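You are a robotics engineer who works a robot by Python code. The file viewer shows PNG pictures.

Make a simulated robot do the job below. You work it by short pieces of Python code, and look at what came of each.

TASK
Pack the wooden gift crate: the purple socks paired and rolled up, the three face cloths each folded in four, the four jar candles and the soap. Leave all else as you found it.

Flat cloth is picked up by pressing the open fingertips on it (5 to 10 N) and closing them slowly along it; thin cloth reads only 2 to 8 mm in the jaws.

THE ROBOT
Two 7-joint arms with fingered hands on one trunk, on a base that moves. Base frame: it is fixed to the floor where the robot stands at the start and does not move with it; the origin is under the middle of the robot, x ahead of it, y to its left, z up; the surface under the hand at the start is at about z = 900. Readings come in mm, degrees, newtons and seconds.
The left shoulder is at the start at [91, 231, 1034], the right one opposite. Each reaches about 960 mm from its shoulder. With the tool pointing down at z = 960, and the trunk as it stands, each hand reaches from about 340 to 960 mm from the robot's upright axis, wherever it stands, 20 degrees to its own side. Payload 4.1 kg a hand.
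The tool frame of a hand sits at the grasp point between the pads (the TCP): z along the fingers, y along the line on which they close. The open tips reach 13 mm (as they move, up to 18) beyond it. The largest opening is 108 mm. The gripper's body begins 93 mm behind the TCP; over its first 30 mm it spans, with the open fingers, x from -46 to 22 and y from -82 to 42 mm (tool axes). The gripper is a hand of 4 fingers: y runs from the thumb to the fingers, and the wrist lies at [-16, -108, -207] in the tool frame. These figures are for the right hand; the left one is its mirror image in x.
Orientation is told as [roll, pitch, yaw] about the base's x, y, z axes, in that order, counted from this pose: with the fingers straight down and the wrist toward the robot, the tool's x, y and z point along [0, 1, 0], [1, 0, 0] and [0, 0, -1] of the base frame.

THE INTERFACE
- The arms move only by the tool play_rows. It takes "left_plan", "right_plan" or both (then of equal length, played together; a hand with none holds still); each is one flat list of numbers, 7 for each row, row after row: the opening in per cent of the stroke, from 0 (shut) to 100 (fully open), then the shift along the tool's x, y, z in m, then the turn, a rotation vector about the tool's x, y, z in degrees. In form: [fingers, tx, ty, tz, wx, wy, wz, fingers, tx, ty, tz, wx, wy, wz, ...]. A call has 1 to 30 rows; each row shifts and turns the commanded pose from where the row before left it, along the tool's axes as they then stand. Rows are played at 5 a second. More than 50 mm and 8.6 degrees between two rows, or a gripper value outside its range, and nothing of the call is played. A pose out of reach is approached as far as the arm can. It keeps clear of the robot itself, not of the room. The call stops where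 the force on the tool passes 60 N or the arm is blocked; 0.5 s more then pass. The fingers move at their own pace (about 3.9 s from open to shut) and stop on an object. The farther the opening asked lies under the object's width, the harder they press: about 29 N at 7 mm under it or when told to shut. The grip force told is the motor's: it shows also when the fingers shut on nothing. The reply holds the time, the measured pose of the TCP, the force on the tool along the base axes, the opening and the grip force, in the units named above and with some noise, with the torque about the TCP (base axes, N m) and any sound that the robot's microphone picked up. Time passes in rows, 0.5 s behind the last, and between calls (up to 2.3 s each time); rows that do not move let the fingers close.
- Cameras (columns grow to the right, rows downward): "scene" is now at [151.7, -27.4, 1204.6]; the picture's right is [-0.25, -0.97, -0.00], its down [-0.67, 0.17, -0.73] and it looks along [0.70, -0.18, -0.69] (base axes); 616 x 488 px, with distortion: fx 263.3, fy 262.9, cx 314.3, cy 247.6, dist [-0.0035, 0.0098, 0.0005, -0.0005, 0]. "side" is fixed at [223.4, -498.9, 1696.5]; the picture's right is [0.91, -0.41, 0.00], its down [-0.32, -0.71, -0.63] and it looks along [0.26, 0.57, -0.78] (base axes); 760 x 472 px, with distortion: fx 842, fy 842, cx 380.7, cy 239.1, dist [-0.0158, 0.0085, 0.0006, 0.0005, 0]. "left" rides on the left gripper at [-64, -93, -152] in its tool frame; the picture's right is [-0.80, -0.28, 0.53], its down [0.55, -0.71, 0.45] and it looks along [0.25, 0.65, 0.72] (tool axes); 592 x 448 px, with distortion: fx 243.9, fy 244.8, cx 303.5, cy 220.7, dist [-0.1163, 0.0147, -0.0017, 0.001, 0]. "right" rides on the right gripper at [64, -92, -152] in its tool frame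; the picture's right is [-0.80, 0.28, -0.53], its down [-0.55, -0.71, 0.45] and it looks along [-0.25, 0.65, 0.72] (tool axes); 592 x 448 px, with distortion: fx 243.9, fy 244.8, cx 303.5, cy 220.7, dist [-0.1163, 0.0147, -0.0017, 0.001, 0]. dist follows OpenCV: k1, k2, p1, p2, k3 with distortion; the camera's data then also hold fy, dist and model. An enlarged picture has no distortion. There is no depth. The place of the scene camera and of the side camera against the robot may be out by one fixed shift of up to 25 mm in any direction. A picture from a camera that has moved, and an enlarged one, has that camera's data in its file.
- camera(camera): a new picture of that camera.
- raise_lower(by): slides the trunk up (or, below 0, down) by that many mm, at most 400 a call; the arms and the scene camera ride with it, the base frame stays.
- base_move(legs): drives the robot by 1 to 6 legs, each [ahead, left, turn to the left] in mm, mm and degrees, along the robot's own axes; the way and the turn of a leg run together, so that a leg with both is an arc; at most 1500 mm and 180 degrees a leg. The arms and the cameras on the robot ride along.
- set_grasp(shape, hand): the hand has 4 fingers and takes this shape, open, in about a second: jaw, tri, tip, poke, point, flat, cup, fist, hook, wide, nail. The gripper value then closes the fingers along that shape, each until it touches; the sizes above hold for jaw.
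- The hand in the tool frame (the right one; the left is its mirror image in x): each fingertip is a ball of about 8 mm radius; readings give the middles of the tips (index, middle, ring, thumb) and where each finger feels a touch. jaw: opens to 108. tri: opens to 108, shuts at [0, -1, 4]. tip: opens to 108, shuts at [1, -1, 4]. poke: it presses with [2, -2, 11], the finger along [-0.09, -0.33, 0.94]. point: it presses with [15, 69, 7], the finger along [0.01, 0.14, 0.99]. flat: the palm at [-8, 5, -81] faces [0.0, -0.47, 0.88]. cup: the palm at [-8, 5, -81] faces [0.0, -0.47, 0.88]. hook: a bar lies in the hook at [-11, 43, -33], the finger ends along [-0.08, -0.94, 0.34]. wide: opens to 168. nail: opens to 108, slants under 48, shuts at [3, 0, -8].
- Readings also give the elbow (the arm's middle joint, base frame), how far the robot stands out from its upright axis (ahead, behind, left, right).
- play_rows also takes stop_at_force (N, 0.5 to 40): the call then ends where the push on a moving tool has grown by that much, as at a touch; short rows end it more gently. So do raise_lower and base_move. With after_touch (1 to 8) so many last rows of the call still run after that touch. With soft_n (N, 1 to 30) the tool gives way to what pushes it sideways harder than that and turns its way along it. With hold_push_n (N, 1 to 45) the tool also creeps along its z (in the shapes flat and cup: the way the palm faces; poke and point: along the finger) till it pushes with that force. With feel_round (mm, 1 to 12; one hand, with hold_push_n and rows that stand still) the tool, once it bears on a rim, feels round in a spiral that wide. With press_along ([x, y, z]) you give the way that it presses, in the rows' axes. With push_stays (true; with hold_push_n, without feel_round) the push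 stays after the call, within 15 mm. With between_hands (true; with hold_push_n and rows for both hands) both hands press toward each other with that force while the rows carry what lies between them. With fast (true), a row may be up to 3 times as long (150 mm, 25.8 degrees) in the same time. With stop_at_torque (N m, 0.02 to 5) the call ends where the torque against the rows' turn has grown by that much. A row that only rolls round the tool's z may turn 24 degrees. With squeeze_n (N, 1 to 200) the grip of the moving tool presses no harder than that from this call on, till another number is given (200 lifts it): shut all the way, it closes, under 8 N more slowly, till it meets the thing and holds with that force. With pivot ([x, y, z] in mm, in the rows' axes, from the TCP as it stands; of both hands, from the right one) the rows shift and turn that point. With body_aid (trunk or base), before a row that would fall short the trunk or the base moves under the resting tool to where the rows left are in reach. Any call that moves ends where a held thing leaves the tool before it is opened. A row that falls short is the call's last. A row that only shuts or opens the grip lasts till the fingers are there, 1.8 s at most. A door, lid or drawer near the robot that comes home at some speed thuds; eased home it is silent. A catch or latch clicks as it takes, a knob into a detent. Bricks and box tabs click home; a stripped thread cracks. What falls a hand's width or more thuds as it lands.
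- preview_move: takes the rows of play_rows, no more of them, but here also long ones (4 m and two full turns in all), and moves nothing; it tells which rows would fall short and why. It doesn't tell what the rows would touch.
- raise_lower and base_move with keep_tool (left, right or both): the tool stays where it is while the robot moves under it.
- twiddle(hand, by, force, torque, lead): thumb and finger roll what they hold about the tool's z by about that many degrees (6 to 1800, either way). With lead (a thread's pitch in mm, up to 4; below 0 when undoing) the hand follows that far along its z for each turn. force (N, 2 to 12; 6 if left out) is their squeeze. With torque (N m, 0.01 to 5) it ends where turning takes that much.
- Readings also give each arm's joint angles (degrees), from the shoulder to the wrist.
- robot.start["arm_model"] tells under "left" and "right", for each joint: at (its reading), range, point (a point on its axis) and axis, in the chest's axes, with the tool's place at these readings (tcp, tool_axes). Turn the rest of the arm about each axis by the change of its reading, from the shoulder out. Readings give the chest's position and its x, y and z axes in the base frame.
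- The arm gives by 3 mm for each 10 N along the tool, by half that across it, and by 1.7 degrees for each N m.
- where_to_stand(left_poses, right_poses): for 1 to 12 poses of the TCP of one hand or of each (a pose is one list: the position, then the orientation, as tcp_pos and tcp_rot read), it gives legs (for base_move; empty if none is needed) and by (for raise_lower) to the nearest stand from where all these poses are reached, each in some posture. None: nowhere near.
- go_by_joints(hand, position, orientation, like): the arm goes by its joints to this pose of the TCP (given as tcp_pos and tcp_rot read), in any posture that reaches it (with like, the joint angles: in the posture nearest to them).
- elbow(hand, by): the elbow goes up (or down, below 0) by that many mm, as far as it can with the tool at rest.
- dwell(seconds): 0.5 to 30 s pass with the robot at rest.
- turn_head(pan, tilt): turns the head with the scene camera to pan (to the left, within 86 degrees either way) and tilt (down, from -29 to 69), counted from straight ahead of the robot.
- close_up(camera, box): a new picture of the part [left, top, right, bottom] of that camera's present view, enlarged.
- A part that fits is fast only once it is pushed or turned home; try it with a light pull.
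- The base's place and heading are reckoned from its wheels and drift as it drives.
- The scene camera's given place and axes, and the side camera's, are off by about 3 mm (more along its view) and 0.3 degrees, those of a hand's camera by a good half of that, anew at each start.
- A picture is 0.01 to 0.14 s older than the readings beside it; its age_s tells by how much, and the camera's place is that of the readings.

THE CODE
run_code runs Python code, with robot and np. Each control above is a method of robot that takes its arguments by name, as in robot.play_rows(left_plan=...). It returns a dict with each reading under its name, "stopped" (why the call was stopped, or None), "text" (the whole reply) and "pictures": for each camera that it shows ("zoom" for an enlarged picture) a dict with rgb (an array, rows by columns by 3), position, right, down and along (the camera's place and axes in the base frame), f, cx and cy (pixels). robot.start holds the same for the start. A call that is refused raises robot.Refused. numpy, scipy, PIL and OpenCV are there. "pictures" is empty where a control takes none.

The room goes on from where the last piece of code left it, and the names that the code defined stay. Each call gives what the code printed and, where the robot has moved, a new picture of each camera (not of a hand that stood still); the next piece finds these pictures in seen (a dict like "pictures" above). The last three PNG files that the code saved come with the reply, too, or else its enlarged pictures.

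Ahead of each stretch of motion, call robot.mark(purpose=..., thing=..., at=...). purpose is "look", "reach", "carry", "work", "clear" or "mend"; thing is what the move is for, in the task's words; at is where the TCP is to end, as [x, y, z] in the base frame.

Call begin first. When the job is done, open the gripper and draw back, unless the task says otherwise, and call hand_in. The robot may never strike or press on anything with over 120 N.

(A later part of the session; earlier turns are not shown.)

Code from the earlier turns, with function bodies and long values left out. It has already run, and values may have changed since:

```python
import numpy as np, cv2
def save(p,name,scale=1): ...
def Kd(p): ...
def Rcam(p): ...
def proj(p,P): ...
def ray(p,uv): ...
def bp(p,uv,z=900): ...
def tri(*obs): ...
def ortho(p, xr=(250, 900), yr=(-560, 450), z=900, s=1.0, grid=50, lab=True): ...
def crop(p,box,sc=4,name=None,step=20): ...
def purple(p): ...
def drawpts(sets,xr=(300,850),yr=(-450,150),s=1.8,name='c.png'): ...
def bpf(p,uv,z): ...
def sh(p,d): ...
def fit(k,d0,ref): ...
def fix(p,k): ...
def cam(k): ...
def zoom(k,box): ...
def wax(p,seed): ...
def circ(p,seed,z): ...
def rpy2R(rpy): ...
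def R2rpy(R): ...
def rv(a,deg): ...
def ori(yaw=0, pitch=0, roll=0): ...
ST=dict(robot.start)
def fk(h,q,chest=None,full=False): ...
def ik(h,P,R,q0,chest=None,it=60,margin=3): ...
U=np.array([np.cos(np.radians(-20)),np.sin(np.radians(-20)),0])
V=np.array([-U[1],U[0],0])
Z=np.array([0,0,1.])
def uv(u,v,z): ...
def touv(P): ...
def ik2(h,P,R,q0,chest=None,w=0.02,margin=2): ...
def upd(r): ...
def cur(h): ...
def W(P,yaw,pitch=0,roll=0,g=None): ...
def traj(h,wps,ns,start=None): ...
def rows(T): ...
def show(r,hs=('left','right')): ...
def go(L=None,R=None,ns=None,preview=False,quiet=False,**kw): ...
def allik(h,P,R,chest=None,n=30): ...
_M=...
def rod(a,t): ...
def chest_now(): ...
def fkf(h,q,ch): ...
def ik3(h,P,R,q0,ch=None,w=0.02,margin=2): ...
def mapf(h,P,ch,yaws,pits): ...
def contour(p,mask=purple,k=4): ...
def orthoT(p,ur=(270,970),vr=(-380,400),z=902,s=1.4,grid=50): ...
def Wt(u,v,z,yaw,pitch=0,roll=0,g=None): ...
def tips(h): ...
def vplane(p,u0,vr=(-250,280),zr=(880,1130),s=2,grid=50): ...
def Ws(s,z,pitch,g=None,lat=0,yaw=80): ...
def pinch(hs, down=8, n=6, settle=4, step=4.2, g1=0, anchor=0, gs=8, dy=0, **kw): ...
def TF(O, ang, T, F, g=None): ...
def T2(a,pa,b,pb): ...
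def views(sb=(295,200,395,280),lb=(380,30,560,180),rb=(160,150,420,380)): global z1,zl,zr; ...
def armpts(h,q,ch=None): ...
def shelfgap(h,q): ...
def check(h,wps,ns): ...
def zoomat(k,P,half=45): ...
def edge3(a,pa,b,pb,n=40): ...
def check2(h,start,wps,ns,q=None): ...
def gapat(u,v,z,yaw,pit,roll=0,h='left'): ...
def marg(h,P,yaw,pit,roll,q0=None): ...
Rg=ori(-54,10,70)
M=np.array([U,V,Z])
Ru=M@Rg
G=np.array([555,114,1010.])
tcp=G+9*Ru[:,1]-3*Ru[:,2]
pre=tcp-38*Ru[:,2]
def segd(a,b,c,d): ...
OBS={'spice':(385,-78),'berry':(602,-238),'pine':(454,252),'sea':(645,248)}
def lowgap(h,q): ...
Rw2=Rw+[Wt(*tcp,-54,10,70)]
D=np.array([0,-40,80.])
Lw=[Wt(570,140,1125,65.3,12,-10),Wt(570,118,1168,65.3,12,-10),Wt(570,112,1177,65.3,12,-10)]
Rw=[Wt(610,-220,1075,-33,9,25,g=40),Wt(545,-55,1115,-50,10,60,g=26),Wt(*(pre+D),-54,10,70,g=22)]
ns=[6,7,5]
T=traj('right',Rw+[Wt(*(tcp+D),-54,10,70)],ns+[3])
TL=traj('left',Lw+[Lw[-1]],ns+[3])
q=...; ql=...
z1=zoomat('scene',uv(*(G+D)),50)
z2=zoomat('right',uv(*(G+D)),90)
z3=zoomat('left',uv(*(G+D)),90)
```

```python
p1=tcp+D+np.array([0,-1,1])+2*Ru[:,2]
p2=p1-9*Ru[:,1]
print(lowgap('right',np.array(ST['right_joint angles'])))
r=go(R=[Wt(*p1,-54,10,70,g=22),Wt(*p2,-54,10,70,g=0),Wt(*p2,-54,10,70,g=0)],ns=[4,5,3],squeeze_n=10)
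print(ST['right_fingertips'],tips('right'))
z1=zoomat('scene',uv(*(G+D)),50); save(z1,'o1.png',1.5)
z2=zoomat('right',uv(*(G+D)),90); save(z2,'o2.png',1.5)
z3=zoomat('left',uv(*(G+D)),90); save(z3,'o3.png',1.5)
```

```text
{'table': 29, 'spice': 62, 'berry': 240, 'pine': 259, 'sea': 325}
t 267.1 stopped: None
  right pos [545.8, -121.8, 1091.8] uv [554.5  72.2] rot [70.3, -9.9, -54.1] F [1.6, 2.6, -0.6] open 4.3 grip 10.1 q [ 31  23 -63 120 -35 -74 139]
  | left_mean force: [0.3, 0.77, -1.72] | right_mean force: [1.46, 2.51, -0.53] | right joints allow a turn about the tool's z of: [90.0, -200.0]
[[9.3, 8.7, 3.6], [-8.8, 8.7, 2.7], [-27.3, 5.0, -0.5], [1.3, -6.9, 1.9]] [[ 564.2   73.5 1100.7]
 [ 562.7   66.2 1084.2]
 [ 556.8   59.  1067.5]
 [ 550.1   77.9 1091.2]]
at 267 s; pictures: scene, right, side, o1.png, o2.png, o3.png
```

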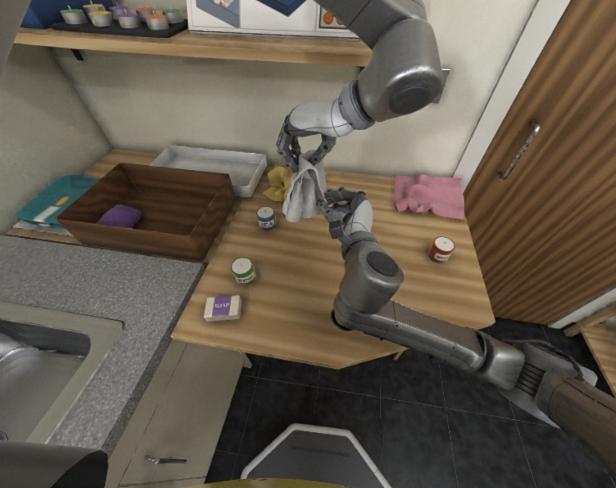

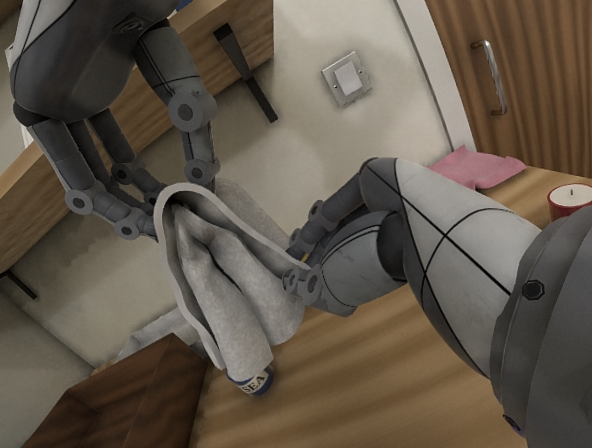

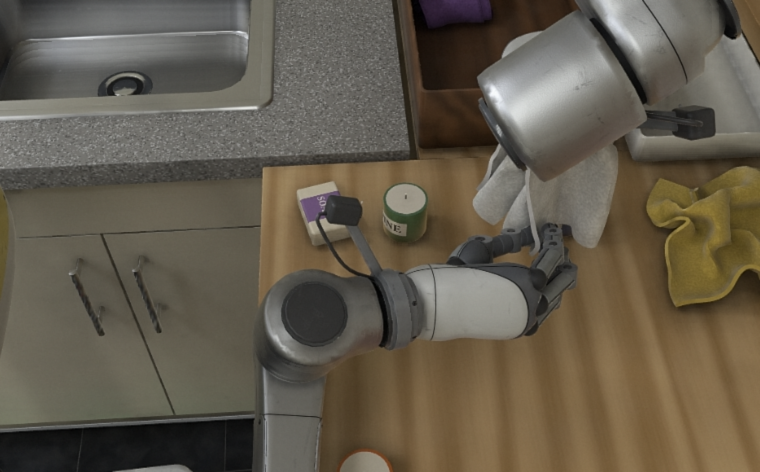

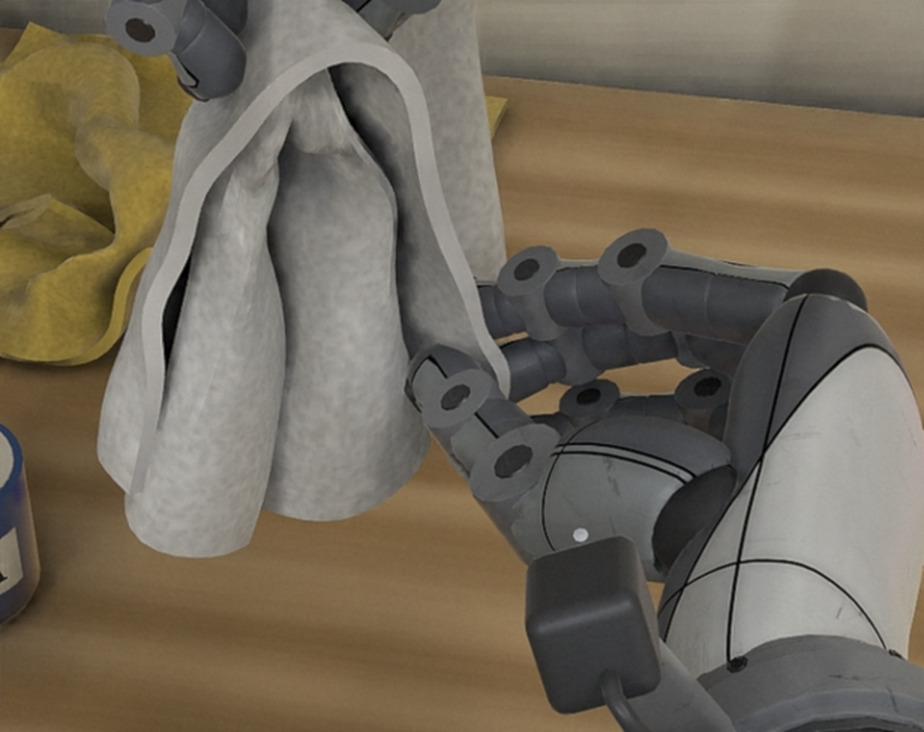

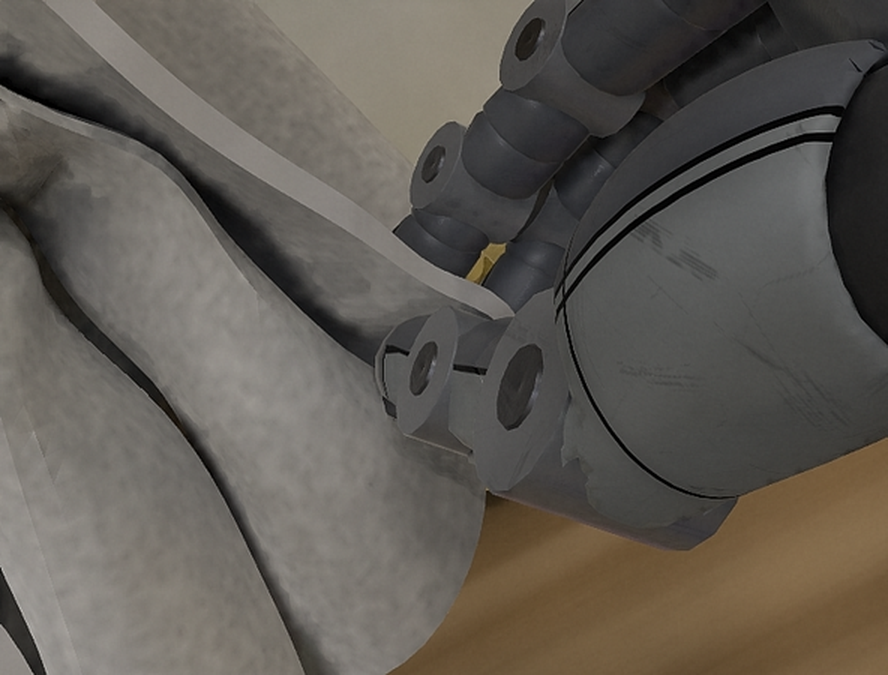

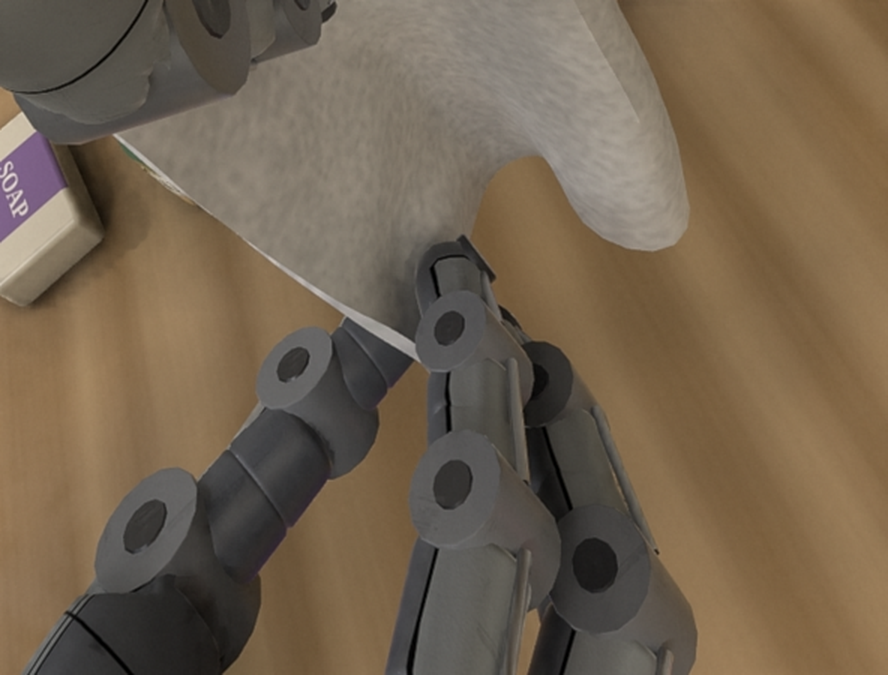

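```python
def pairchk(Lw,Rw,ns,st=2):
    TR=traj('right',Rw,ns) if Rw is not None else None; TL=traj('left',Lw,ns) if Lw is not None else None
    q=np.array(ST['right_joint angles']); ql=np.array(ST['left_joint angles']); n=sum(ns)
    for i in sorted(set(list(range(0,n,st))+[n])):
        if TR is not None: w=TR[i]; q,ep,er=ik3('right',w[:3],ori(*w[3:6]),q,w=0.05)
        if TL is not None: wl=TL[i]; ql,_,_=ik3('left',wl[:3],ori(*wl[3:6]),ql,w=0.05)
        gl=lowgap('left',ql); gr=lowgap('right',q)
        print(i,'arms',int(min(segd(a,b,c,d)-r1-r2 for a,b,r1 in armpts('right',q) for c,d,r2 in armpts('left',ql))),'| shelf',int(shelfgap('left',ql)),int(shelfgap('right',q)),'| low',min(gl.items(),key=lambda t:t[1]),min(gr.items(),key=lambda t:t[1]))
Lw=[Wt(570,115,1182,65,12,-10,g=42),Wt(560,190,1215,45,8,-14,g=40),Wt(555,250,1180,15,4,-25,g=32),Wt(555,260,1140,-5,0,-38,g=28)]
Rw=[Wt(555,70,1094,-54,10,70),Wt(565,40,1115,-48,8,62),Wt(590,-10,1210,-30,4,40),Wt(600,-30,1275,-20,2,25)]
ns=[5,4,5,4]
go(L=Lw,R=Rw,ns=ns,preview=True); pairchk(Lw,Rw,ns)
```

```text
left max step 26.9 max turn 8.1
right max step 25.3 max turn 6.1
every row is in reach
left fingertips at the last pose, as now bent (base frame): [[623.0, 44.0, 1142.0], [628.0, 58.0, 1131.0], [625.0, 74.0, 1123.0], [599.0, 53.0, 1140.0]]
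right fingertips at the last pose, as now bent (base frame): [[566.0, -227.0, 1275.0], [560.0, -242.0, 1269.0], [552.0, -258.0, 1264.0], [549.0, -229.0, 1273.0]]
0 arms 94 | shelf 75 253 | low ('spice', 319) ('table', 20)
2 arms 94 | shelf 75 253 | low ('spice', 320) ('table', 15)
4 arms 95 | shelf 77 252 | low ('spice', 322) ('table', 12)
6 arms 98 | shelf 88 247 | low ('spice', 332) ('table', 12)
8 arms 124 | shelf 122 226 | low ('pine', 335) ('table', 27)
10 arms 152 | shelf 140 195 | low ('pine', 324) ('table', 58)
12 arms 190 | shelf 154 149 | low ('pine', 302) ('table', 123)
14 arms 243 | shelf 160 119 | low ('pine', 281) ('table', 193)
16 arms 299 | shelf 160 105 | low ('pine', 252) ('table', 261)
18 arms 325 | shelf 158 106 | low ('pine', 234) ('table', 300)
at 267 s; pictures: scene, side
```

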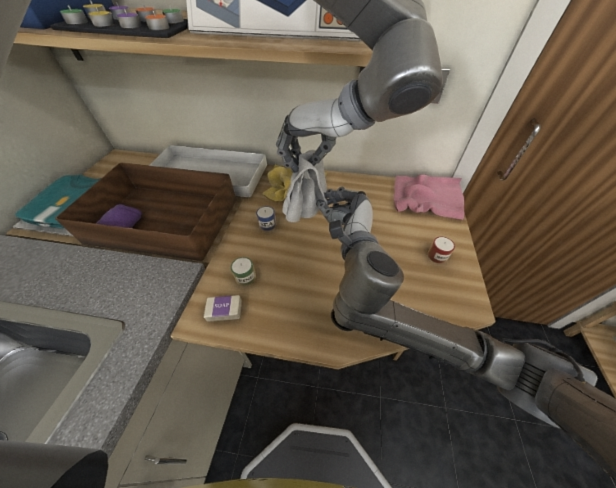

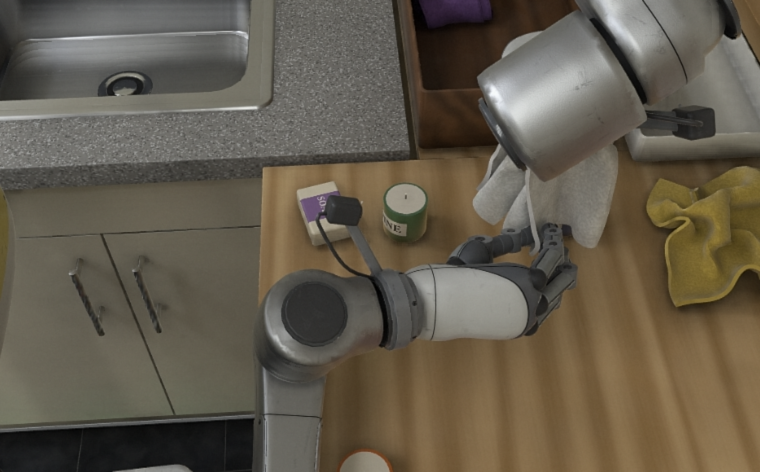

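```python
robot.mark(purpose='mend',thing='white face cloth',at=uv(600,-30,1275).tolist())
r=go(L=Lw,R=Rw,ns=ns)
P=uv(600,0,1110)
z1=zoomat('scene',P,110); save(z1,'o1.png',1.5)
```

```text
t 272.0 stopped: None
  left pos [609.7, 54.6, 1140.9] uv [554.3 259.8] rot [-37.9, 0.0, -4.8] F [0.9, -0.6, -0.1] open 32.2 grip 0.1 q [ 116   83 -126  116 -119   17  -74]
  right pos [555.2, -233.2, 1274.5] uv [601.5 -29.2] rot [24.8, -1.9, -19.9] F [-0.7, 2.7, -1.0] open 4.3 grip 10.2 q [ 73  53 -45 125  61 -85  93]
  | left joints allow a turn about the tool's z of: [160.0, -310.0] | right joints allow a turn about the tool's z of: [130.0, -240.0]
at 273 s; pictures: scene, right, left, side, o1.png
```

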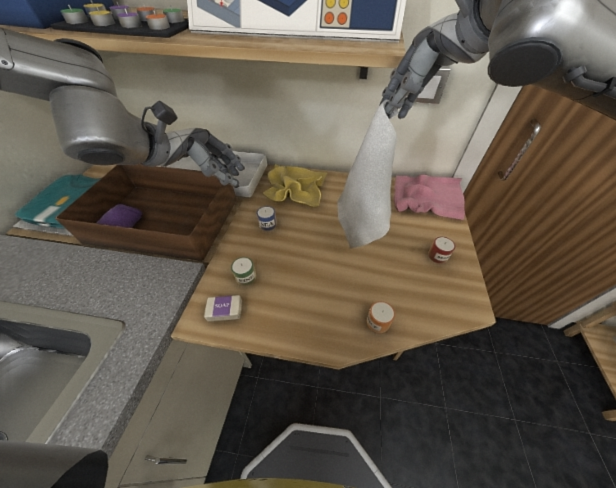

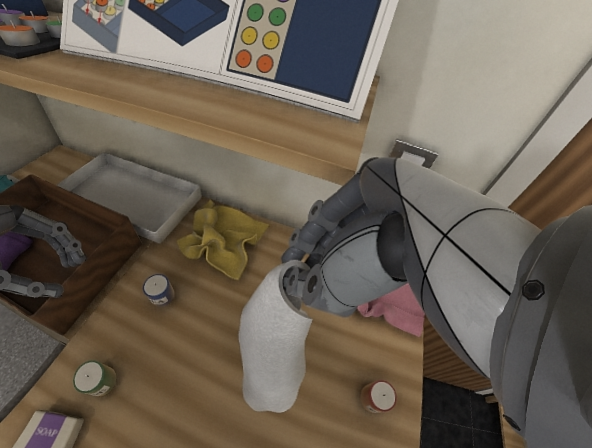

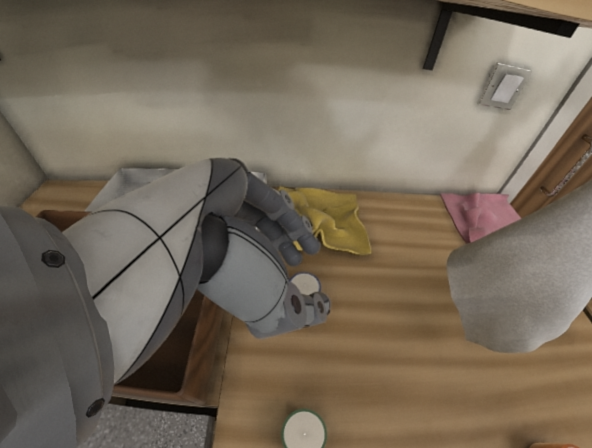

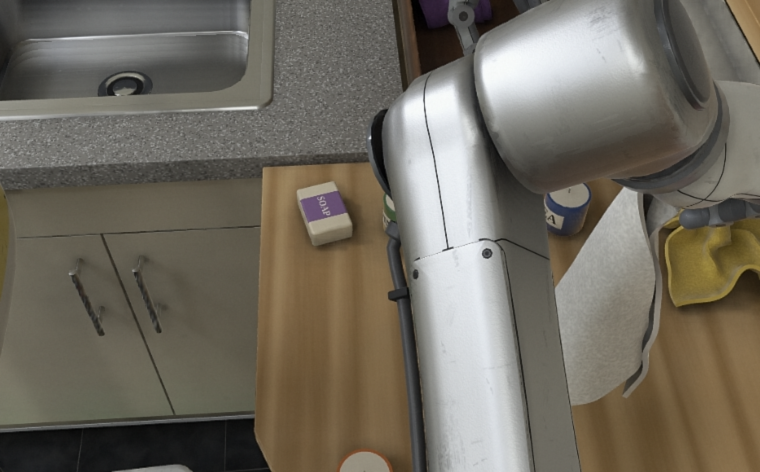

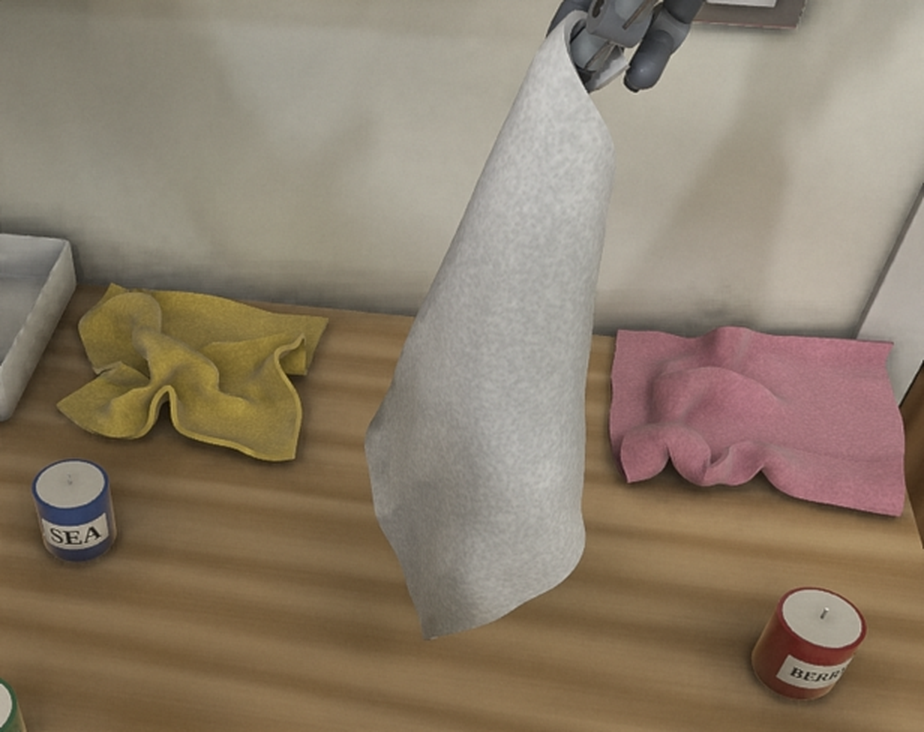

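```python
z2=zoom('side',(530,170,760,420)); save(z2,'o1.png',1.5)
z3=zoom('left',(420,170,592,370)); save(z3,'o2.png',1.5)
z4=zoom('right',(190,240,370,430)); save(z4,'o3.png',1.5)
```

```text
at 275 s; pictures: o1.png, o2.png, o3.png
```

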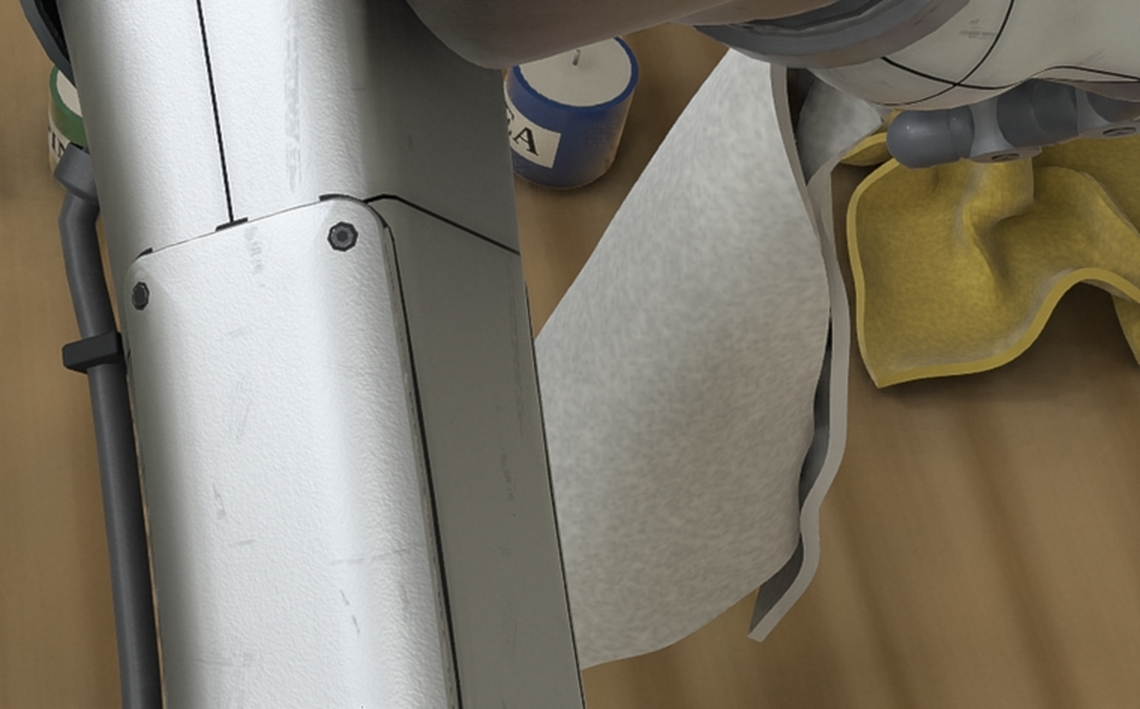

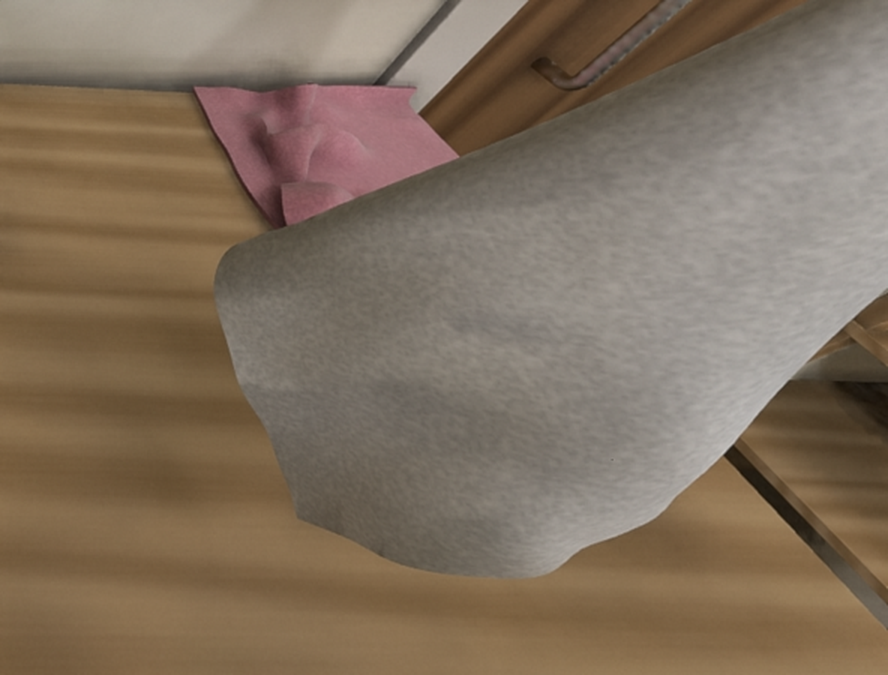

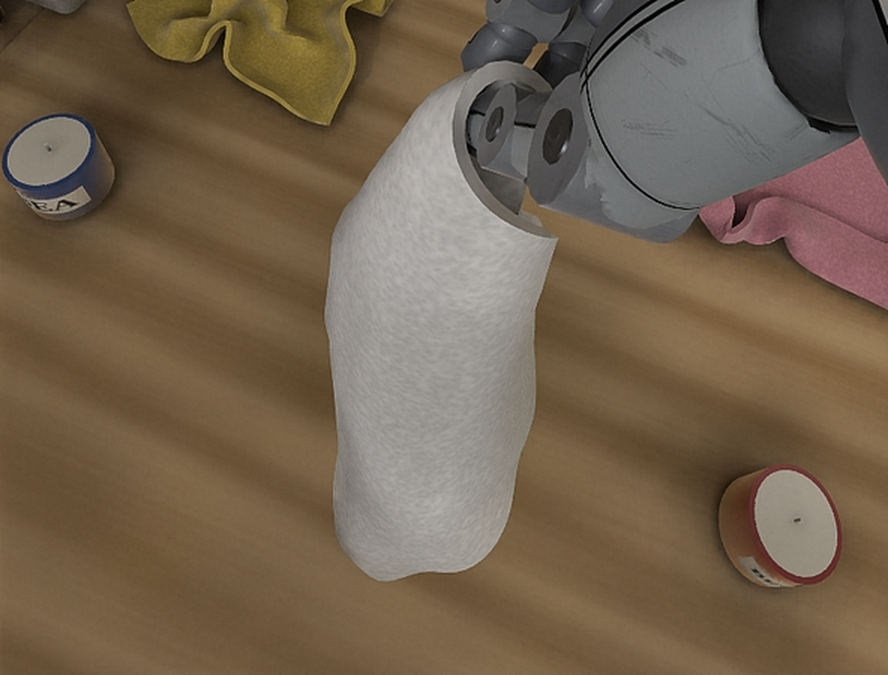

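```python
print('bottom',T2(z1,(428/1.5,638/1.5),z3,(298/1.5,517/1.5)),T2(z1,(428/1.5,638/1.5),z4,(385/1.5,580/1.5)))
print('left shoulder',T2(z1,(366/1.5,440/1.5),z3,(217/1.5,275/1.5)))
zs=zoom('scene',(325,170,405,255)); save(zs,'o1.png',1.7)
d=cam('side')
for p in [(757,640),(800,545),(815,520),(830,290),(845,430),(700,630)]:
    rr=ray(z2,np.array([p])/1.5)[0]; o=np.array(z2['position'])
    print(p,[touv(o+rr*(z-o[2])/rr[2]).round().tolist() for z in (980,1010,1040,1080,1150)])
for p in [(583,545),(575,570),(586,400),(612,150),(510,610)]:
    rr=ray(z1,np.array([p])/1.5)[0]; o=np.array(z1['position'])
    print(p,[touv(o+rr*(z-o[2])/rr[2]).round().tolist() for z in (980,1010,1040,1080,1150,1230)])
```

```text
bottom ([550.8, -2.3, 947.8], [0.4, 0.4]) ([515.7, -18.7, 988.8], [18.3, 18.3])
left shoulder ([636.4, 47.7, 1030.4], [4.4, 4.4])
(757, 640) [[640.0, -33.0, 980.0], [628.0, -48.0, 1010.0], [617.0, -64.0, 1040.0], [602.0, -84.0, 1080.0], [576.0, -120.0, 1150.0]]
(800, 545) [[664.0, 1.0, 980.0], [651.0, -16.0, 1010.0], [639.0, -33.0, 1040.0], [623.0, -55.0, 1080.0], [594.0, -94.0, 1150.0]]
(815, 520) [[671.0, 10.0, 980.0], [659.0, -7.0, 1010.0], [646.0, -24.0, 1040.0], [629.0, -47.0, 1080.0], [600.0, -88.0, 1150.0]]
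(830, 290) [[704.0, 105.0, 980.0], [690.0, 84.0, 1010.0], [676.0, 63.0, 1040.0], [657.0, 34.0, 1080.0], [624.0, -16.0, 1150.0]]
(845, 430) [[692.0, 45.0, 980.0], [678.0, 26.0, 1010.0], [665.0, 8.0, 1040.0], [647.0, -17.0, 1080.0], [615.0, -61.0, 1150.0]]
(700, 630) [[622.0, -28.0, 980.0], [612.0, -44.0, 1010.0], [601.0, -59.0, 1040.0], [587.0, -80.0, 1080.0], [562.0, -116.0, 1150.0]]
(583, 545) [[613.0, -90.0, 980.0], [582.0, -83.0, 1010.0], [551.0, -76.0, 1040.0], [510.0, -66.0, 1080.0], [438.0, -50.0, 1150.0], [356.0, -32.0, 1230.0]]
(575, 570) [[591.0, -84.0, 980.0], [562.0, -78.0, 1010.0], [532.0, -71.0, 1040.0], [493.0, -62.0, 1080.0], [424.0, -47.0, 1150.0], [346.0, -29.0, 1230.0]]
(586, 400) [[756.0, -94.0, 980.0], [716.0, -87.0, 1010.0], [676.0, -80.0, 1040.0], [624.0, -70.0, 1080.0], [531.0, -53.0, 1150.0], [426.0, -34.0, 1230.0]]
(612, 150) [[1120.0, -125.0, 980.0], [1058.0, -116.0, 1010.0], [996.0, -107.0, 1040.0], [913.0, -95.0, 1080.0], [768.0, -73.0, 1150.0], [602.0, -49.0, 1230.0]]
(510, 610) [[553.0, -46.0, 980.0], [526.0, -42.0, 1010.0], [499.0, -38.0, 1040.0], [462.0, -32.0, 1080.0], [399.0, -22.0, 1150.0], [327.0, -11.0, 1230.0]]
at 275 s; pictures: o1.png
```

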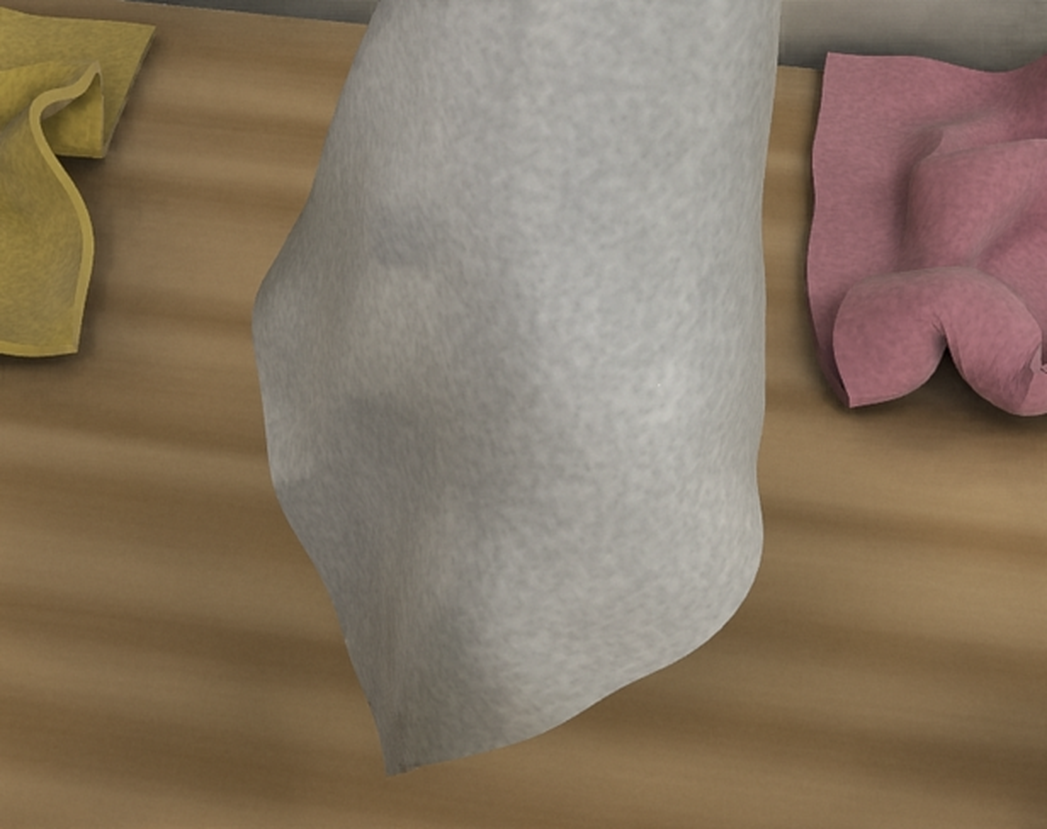

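```python
q0=np.array(ST['right_joint angles'])
def pathmarg(h,wps,ns,q0=None,start=None):
    T=traj(h,wps,ns,start=start); q=np.array(ST[h+'_joint angles'] if q0 is None else q0,float); rg=_M[h][5]; out=[]
    for w in T[1:]:
        q,ep,er=ik3(h,w[:3],ori(*w[3:6]),q,w=0.05); out.append(int(min((q-rg[:,0]).min(),(rg[:,1]-q).min())) if ep<2 and er<1 else -99)
    return min(out),out[-1],q.round().tolist()
for yaw,pi,ro in [(-80,0,-20),(-80,-20,-30),(-100,-25,-20),(-110,-30,-30),(-110,-30,0),(-140,-30,0),(-60,-20,-40)]:
    a=pathmarg('right',[Wt(600,-60,1270,yaw,pi,ro)],[10])
    b=pathmarg('right',[Wt(600,-60,1270,yaw,pi,ro),Wt(640,-100,1150,yaw,pi,ro),Wt(520,-100,935,yaw,pi,ro)],[8,3,5])
    print((yaw,pi,ro),a,b)
for yaw,pi,ro in [(160,0,-45),(160,0,-20),(115,0,-45),(130,10,-30),(200,0,0)]:
    a=pathmarg('right',[Wt(580,-100,1200,yaw,pi,ro)],[20]); print((yaw,pi,ro),a)
```

```text
(-80, 0, -20) (8, 10, [126.0, 31.0, -110.0, 87.0, 114.0, -104.0, 120.0]) (6, 20, [101.0, 25.0, -121.0, 107.0, 93.0, -83.0, 152.0])
(-80, -20, -30) (6, 7, [121.0, 31.0, -107.0, 72.0, 125.0, -108.0, 101.0]) (4, 30, [98.0, 31.0, -117.0, 98.0, 105.0, -78.0, 125.0])
(-100, -25, -20) (9, 11, [118.0, 40.0, -99.0, 79.0, 128.0, -104.0, 128.0]) (7, 25, [95.0, 40.0, -113.0, 105.0, 104.0, -70.0, 146.0])
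(-110, -30, -30) (6, 7, [117.0, 38.0, -101.0, 69.0, 137.0, -108.0, 125.0]) (5, 35, [93.0, 40.0, -111.0, 96.0, 117.0, -72.0, 137.0])
(-110, -30, 0) (11, 11, [113.0, 52.0, -88.0, 100.0, 116.0, -92.0, 161.0]) (-99, -99, [117.0, 28.0, -145.0, 116.0, 109.0, -26.0, 170.0])
(-140, -30, 0) (2, 2, [140.0, 39.0, -129.0, 95.0, 146.0, -70.0, 170.0]) (-99, -99, [118.0, 24.0, -145.0, 109.0, 142.0, -28.0, 170.0])
(-60, -20, -40) (6, 7, [123.0, 26.0, -111.0, 73.0, 118.0, -107.0, 78.0]) (4, 27, [99.0, 24.0, -120.0, 96.0, 100.0, -82.0, 107.0])
(160, 0, -45) (9, 9, [70.0, 49.0, -38.0, 82.0, 137.0, -106.0, -130.0])
(160, 0, -20) (6, 7, [87.0, 49.0, -62.0, 80.0, 137.0, -108.0, -122.0])
(115, 0, -45) (19, 29, [54.0, 62.0, -29.0, 115.0, 116.0, -66.0, -89.0])
(130, 10, -30) (19, 20, [63.0, 50.0, -30.0, 92.0, 129.0, -95.0, -93.0])
(200, 0, 0) (2, 5, [114.0, 37.0, -102.0, 81.0, 135.0, -109.0, -158.0])
at 275 s; pictures: none, as the robot has not moved
```

```python
for P in [(520,-80,1255),(580,-80,1255),(520,0,1255)]:
    print(P)
    for yaw in (130,160,180):
        print('  ',yaw,[((pi,ro),pathmarg('right',[Wt(*P,yaw,pi,ro)],[14])[:2]) for pi in (0,-20) for ro in (0,20)])
for P in [(560,-40,1025),(600,40,1025)]:
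    for yaw in (-80,-60,-40,-20):
        print(P,yaw,[(ro,pathmarg('left',[Wt(*P,yaw,0,ro)],[10])[:2]) for ro in (-50,-70)])
```

```text
(520, -80, 1255)
   130 [((0, 0), (10, 10)), ((0, 20), (2, 3)), ((-20, 0), (14, 16)), ((-20, 20), (6, 10))]
   160 [((0, 0), (2, 3)), ((0, 20), (2, 2)), ((-20, 0), (9, 13)), ((-20, 20), (2, 10))]
   180 [((0, 0), (2, 3)), ((0, 20), (2, 5)), ((-20, 0), (6, 12)), ((-20, 20), (2, 12))]
(580, -80, 1255)
   130 [((0, 0), (6, 7)), ((0, 20), (2, 2)), ((-20, 0), (12, 15)), ((-20, 20), (3, 8))]
   160 [((0, 0), (2, 2)), ((0, 20), (-99, 2)), ((-20, 0), (7, 12)), ((-20, 20), (2, 10))]
   180 [((0, 0), (2, 2)), ((0, 20), (-99, 3)), ((-20, 0), (4, 11)), ((-20, 20), (2, 13))]
(520, 0, 1255)
   130 [((0, 0), (12, 13)), ((0, 20), (2, 3)), ((-20, 0), (15, 18)), ((-20, 20), (7, 10))]
   160 [((0, 0), (2, 4)), ((0, 20), (2, 2)), ((-20, 0), (10, 14)), ((-20, 20), (2, 10))]
   180 [((0, 0), (2, 2)), ((0, 20), (2, 3)), ((-20, 0), (7, 13)), ((-20, 20), (2, 12))]
(560, -40, 1025) -80 [(-50, (10, 15)), (-70, (13, 17))]
(560, -40, 1025) -60 [(-50, (19, 19)), (-70, (23, 25))]
(560, -40, 1025) -40 [(-50, (24, 35)), (-70, (24, 34))]
(560, -40, 1025) -20 [(-50, (16, 16)), (-70, (12, 17))]
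(600, 40, 1025) -80 [(-50, (6, 11)), (-70, (9, 13))]
(600, 40, 1025) -60 [(-50, (11, 17)), (-70, (16, 21))]
(600, 40, 1025) -40 [(-50, (23, 23)), (-70, (23, 31))]
(600, 40, 1025) -20 [(-50, (24, 27)), (-70, (23, 29))]
at 275 s; pictures: none, as the robot has not moved
```

```python
W0=[Wt(560,-50,1262,60,-10,15),Wt(540,-50,1255,160,-20,10)]
for pi in (20,0,-20):
  for ro in (-45,-25):
    o=[]
    for P in [(660,-95,1150),(600,-95,1080),(520,-95,1000),(560,-95,935),(660,-95,935)]:
        o.append(pathmarg('right',W0+[Wt(580,-90,1170,160,0,-35),Wt(*P,160,pi,ro)],[6,6,4,4])[1])
    print(pi,ro,o)
Rw=[Wt(575,-45,1268,40,-6,20),Wt(550,-50,1260,110,-16,14),Wt(540,-50,1258,165,-20,12)]
Lw=[Wt(555,255,1130,-15,0,-45,g=26),Wt(560,235,1100,-30,0,-55,g=24),Wt(565,210,1075,-42,0,-62,g=24)]
ns=[8,9,7]
go(L=Lw,R=Rw,ns=ns,preview=True); pairchk(Lw,Rw,ns,3)
```

```text
20 -45 [-99, 2, 14, 6, -99]
20 -25 [-99, -99, 12, 6, -99]
0 -45 [5, 17, 26, 17, 2]
0 -25 [4, 16, 28, 26, 11]
-20 -45 [19, 22, 25, 17, 5]
-20 -25 [23, 32, 28, 40, 26]
left max step 6.8 max turn 2.6
right max step 5.2 max turn 10.6
every row is in reach
left fingertips at the last pose, as now bent (base frame): [[615.0, -17.0, 1081.0], [621.0, -11.0, 1064.0], [629.0, -3.0, 1051.0], [584.0, 18.0, 1072.0]]
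right fingertips at the last pose, as now bent (base frame): [[481.0, -239.0, 1254.0], [486.0, -222.0, 1251.0], [494.0, -205.0, 1251.0], [497.0, -235.0, 1259.0]]
0 arms 325 | shelf 159 104 | low ('pine', 235) ('table', 333)
3 arms 325 | shelf 158 98 | low ('pine', 231) ('table', 333)
6 arms 324 | shelf 149 81 | low ('pine', 224) ('table', 326)
9 arms 324 | shelf 138 66 | low ('pine', 216) ('berry', 331)
12 arms 324 | shelf 124 58 | low ('pine', 204) ('berry', 334)
15 arms 323 | shelf 109 62 | low ('pine', 190) ('berry', 351)
18 arms 323 | shelf 95 75 | low ('pine', 177) ('spice', 368)
21 arms 323 | shelf 81 96 | low ('pine', 162) ('spice', 382)
24 arms 323 | shelf 77 108 | low ('sea', 146) ('spice', 394)
at 275 s; pictures: scene, side
```

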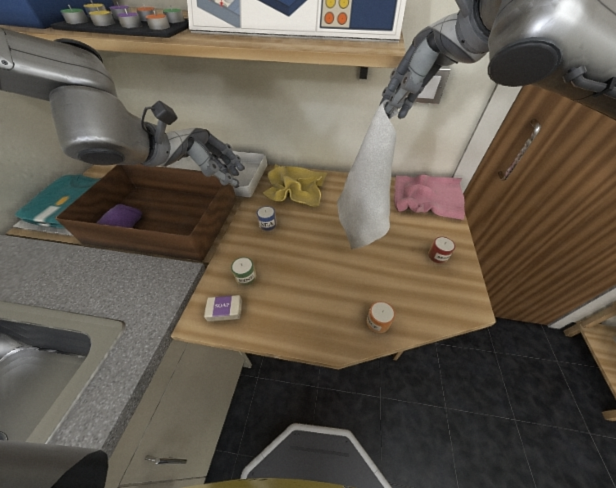

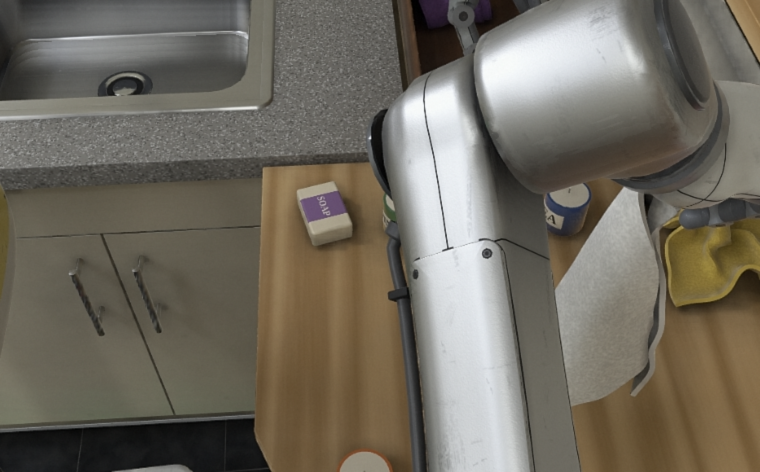

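```python
ns=[10,10,10]
robot.mark(purpose='mend',thing='white face cloth',at=uv(540,-50,1258).tolist())
r=go(L=Lw,R=Rw,ns=ns)
P=uv(550,-30,1090)
z1=zoomat('scene',P,110); save(z1,'o1.png',1.5)
```

```text
t 281.9 stopped: None
  left pos [602.7, 4.3, 1074.4] uv [564.9 210.2] rot [-61.7, -0.1, -42.1] F [0.6, 0.5, -0.3] open 27.2 grip 0.1 q [ 100   61 -133   85 -139  -47  -58]
  right pos [490.2, -231.2, 1258.2] uv [539.7 -49.6] rot [12.3, 20.2, 164.9] F [-0.3, 2.3, -3.3] open 4.1 grip 10.2 q [ 110   43  -79   97  129 -104  -97]
  | left joints allow a turn about the tool's z of: [100.0, -50.0] | right joints allow a turn about the tool's z of: [240.0, -90.0]
at 282 s; pictures: scene, right, left, side, o1.png
```

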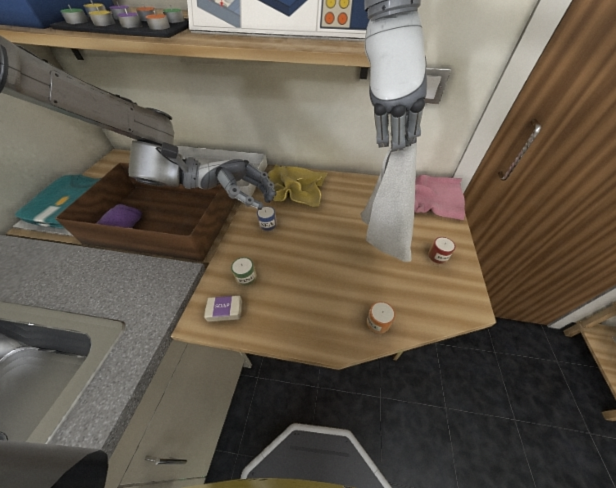

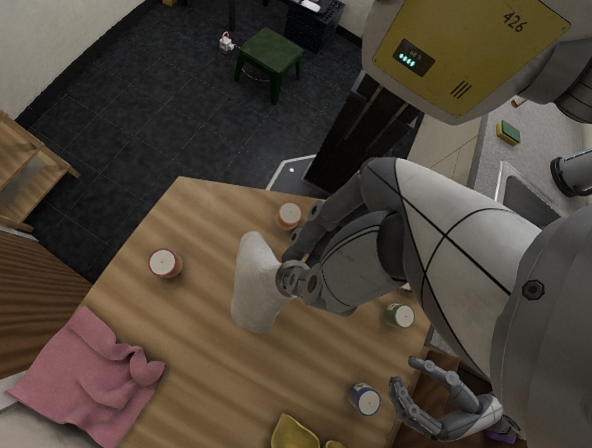

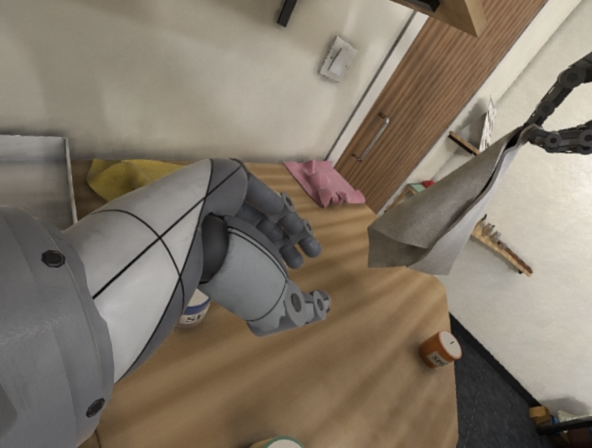

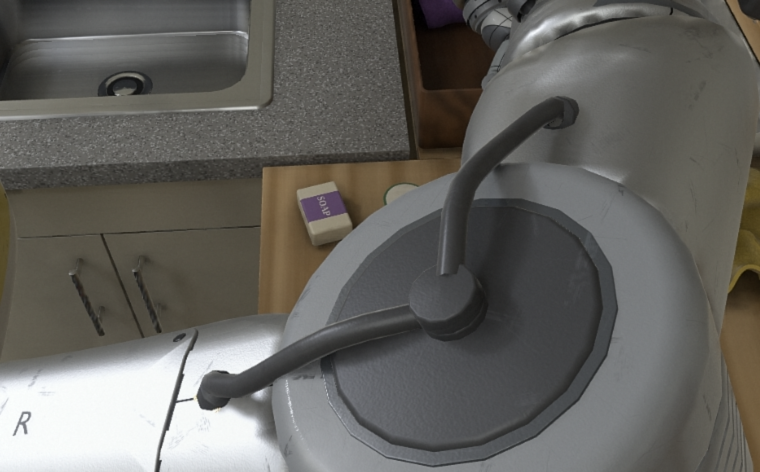

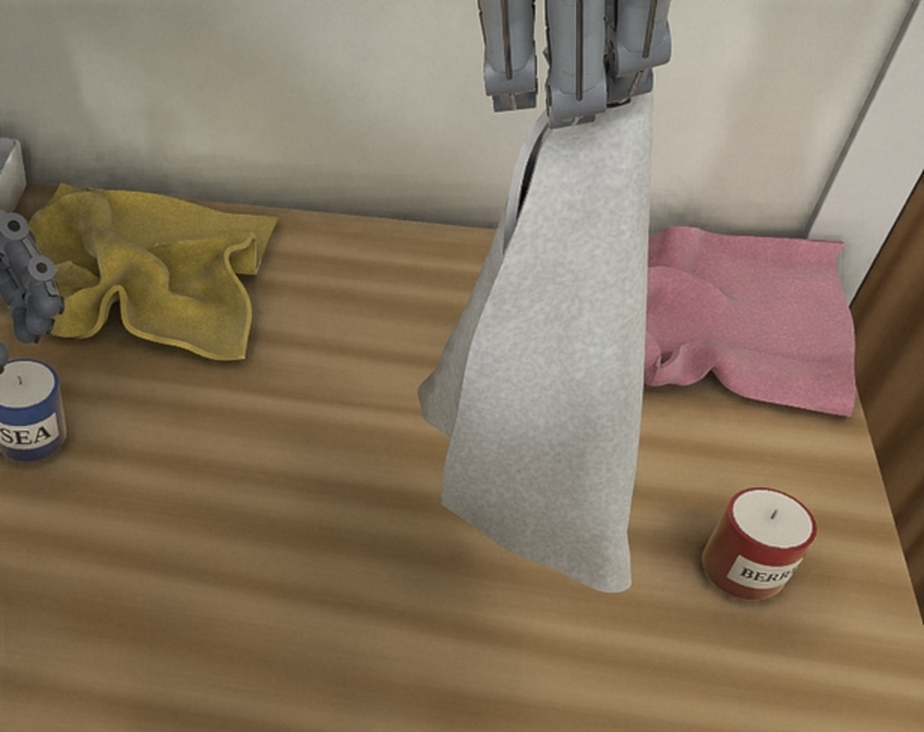

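```python
z2=zoom('left',(350,150,510,290)); crop(z2,(0,0,592,448),1.8,'o1.png',50)
z3=zoom('scene',(350,180,430,265)); crop(z3,(0,0,616,488),1.6,'o2.png',50)
print(touv(ST['right_elbow']))
```

```text
[ 414.  -298.4 1488. ]
at 282 s; pictures: o1.png, o2.png
```

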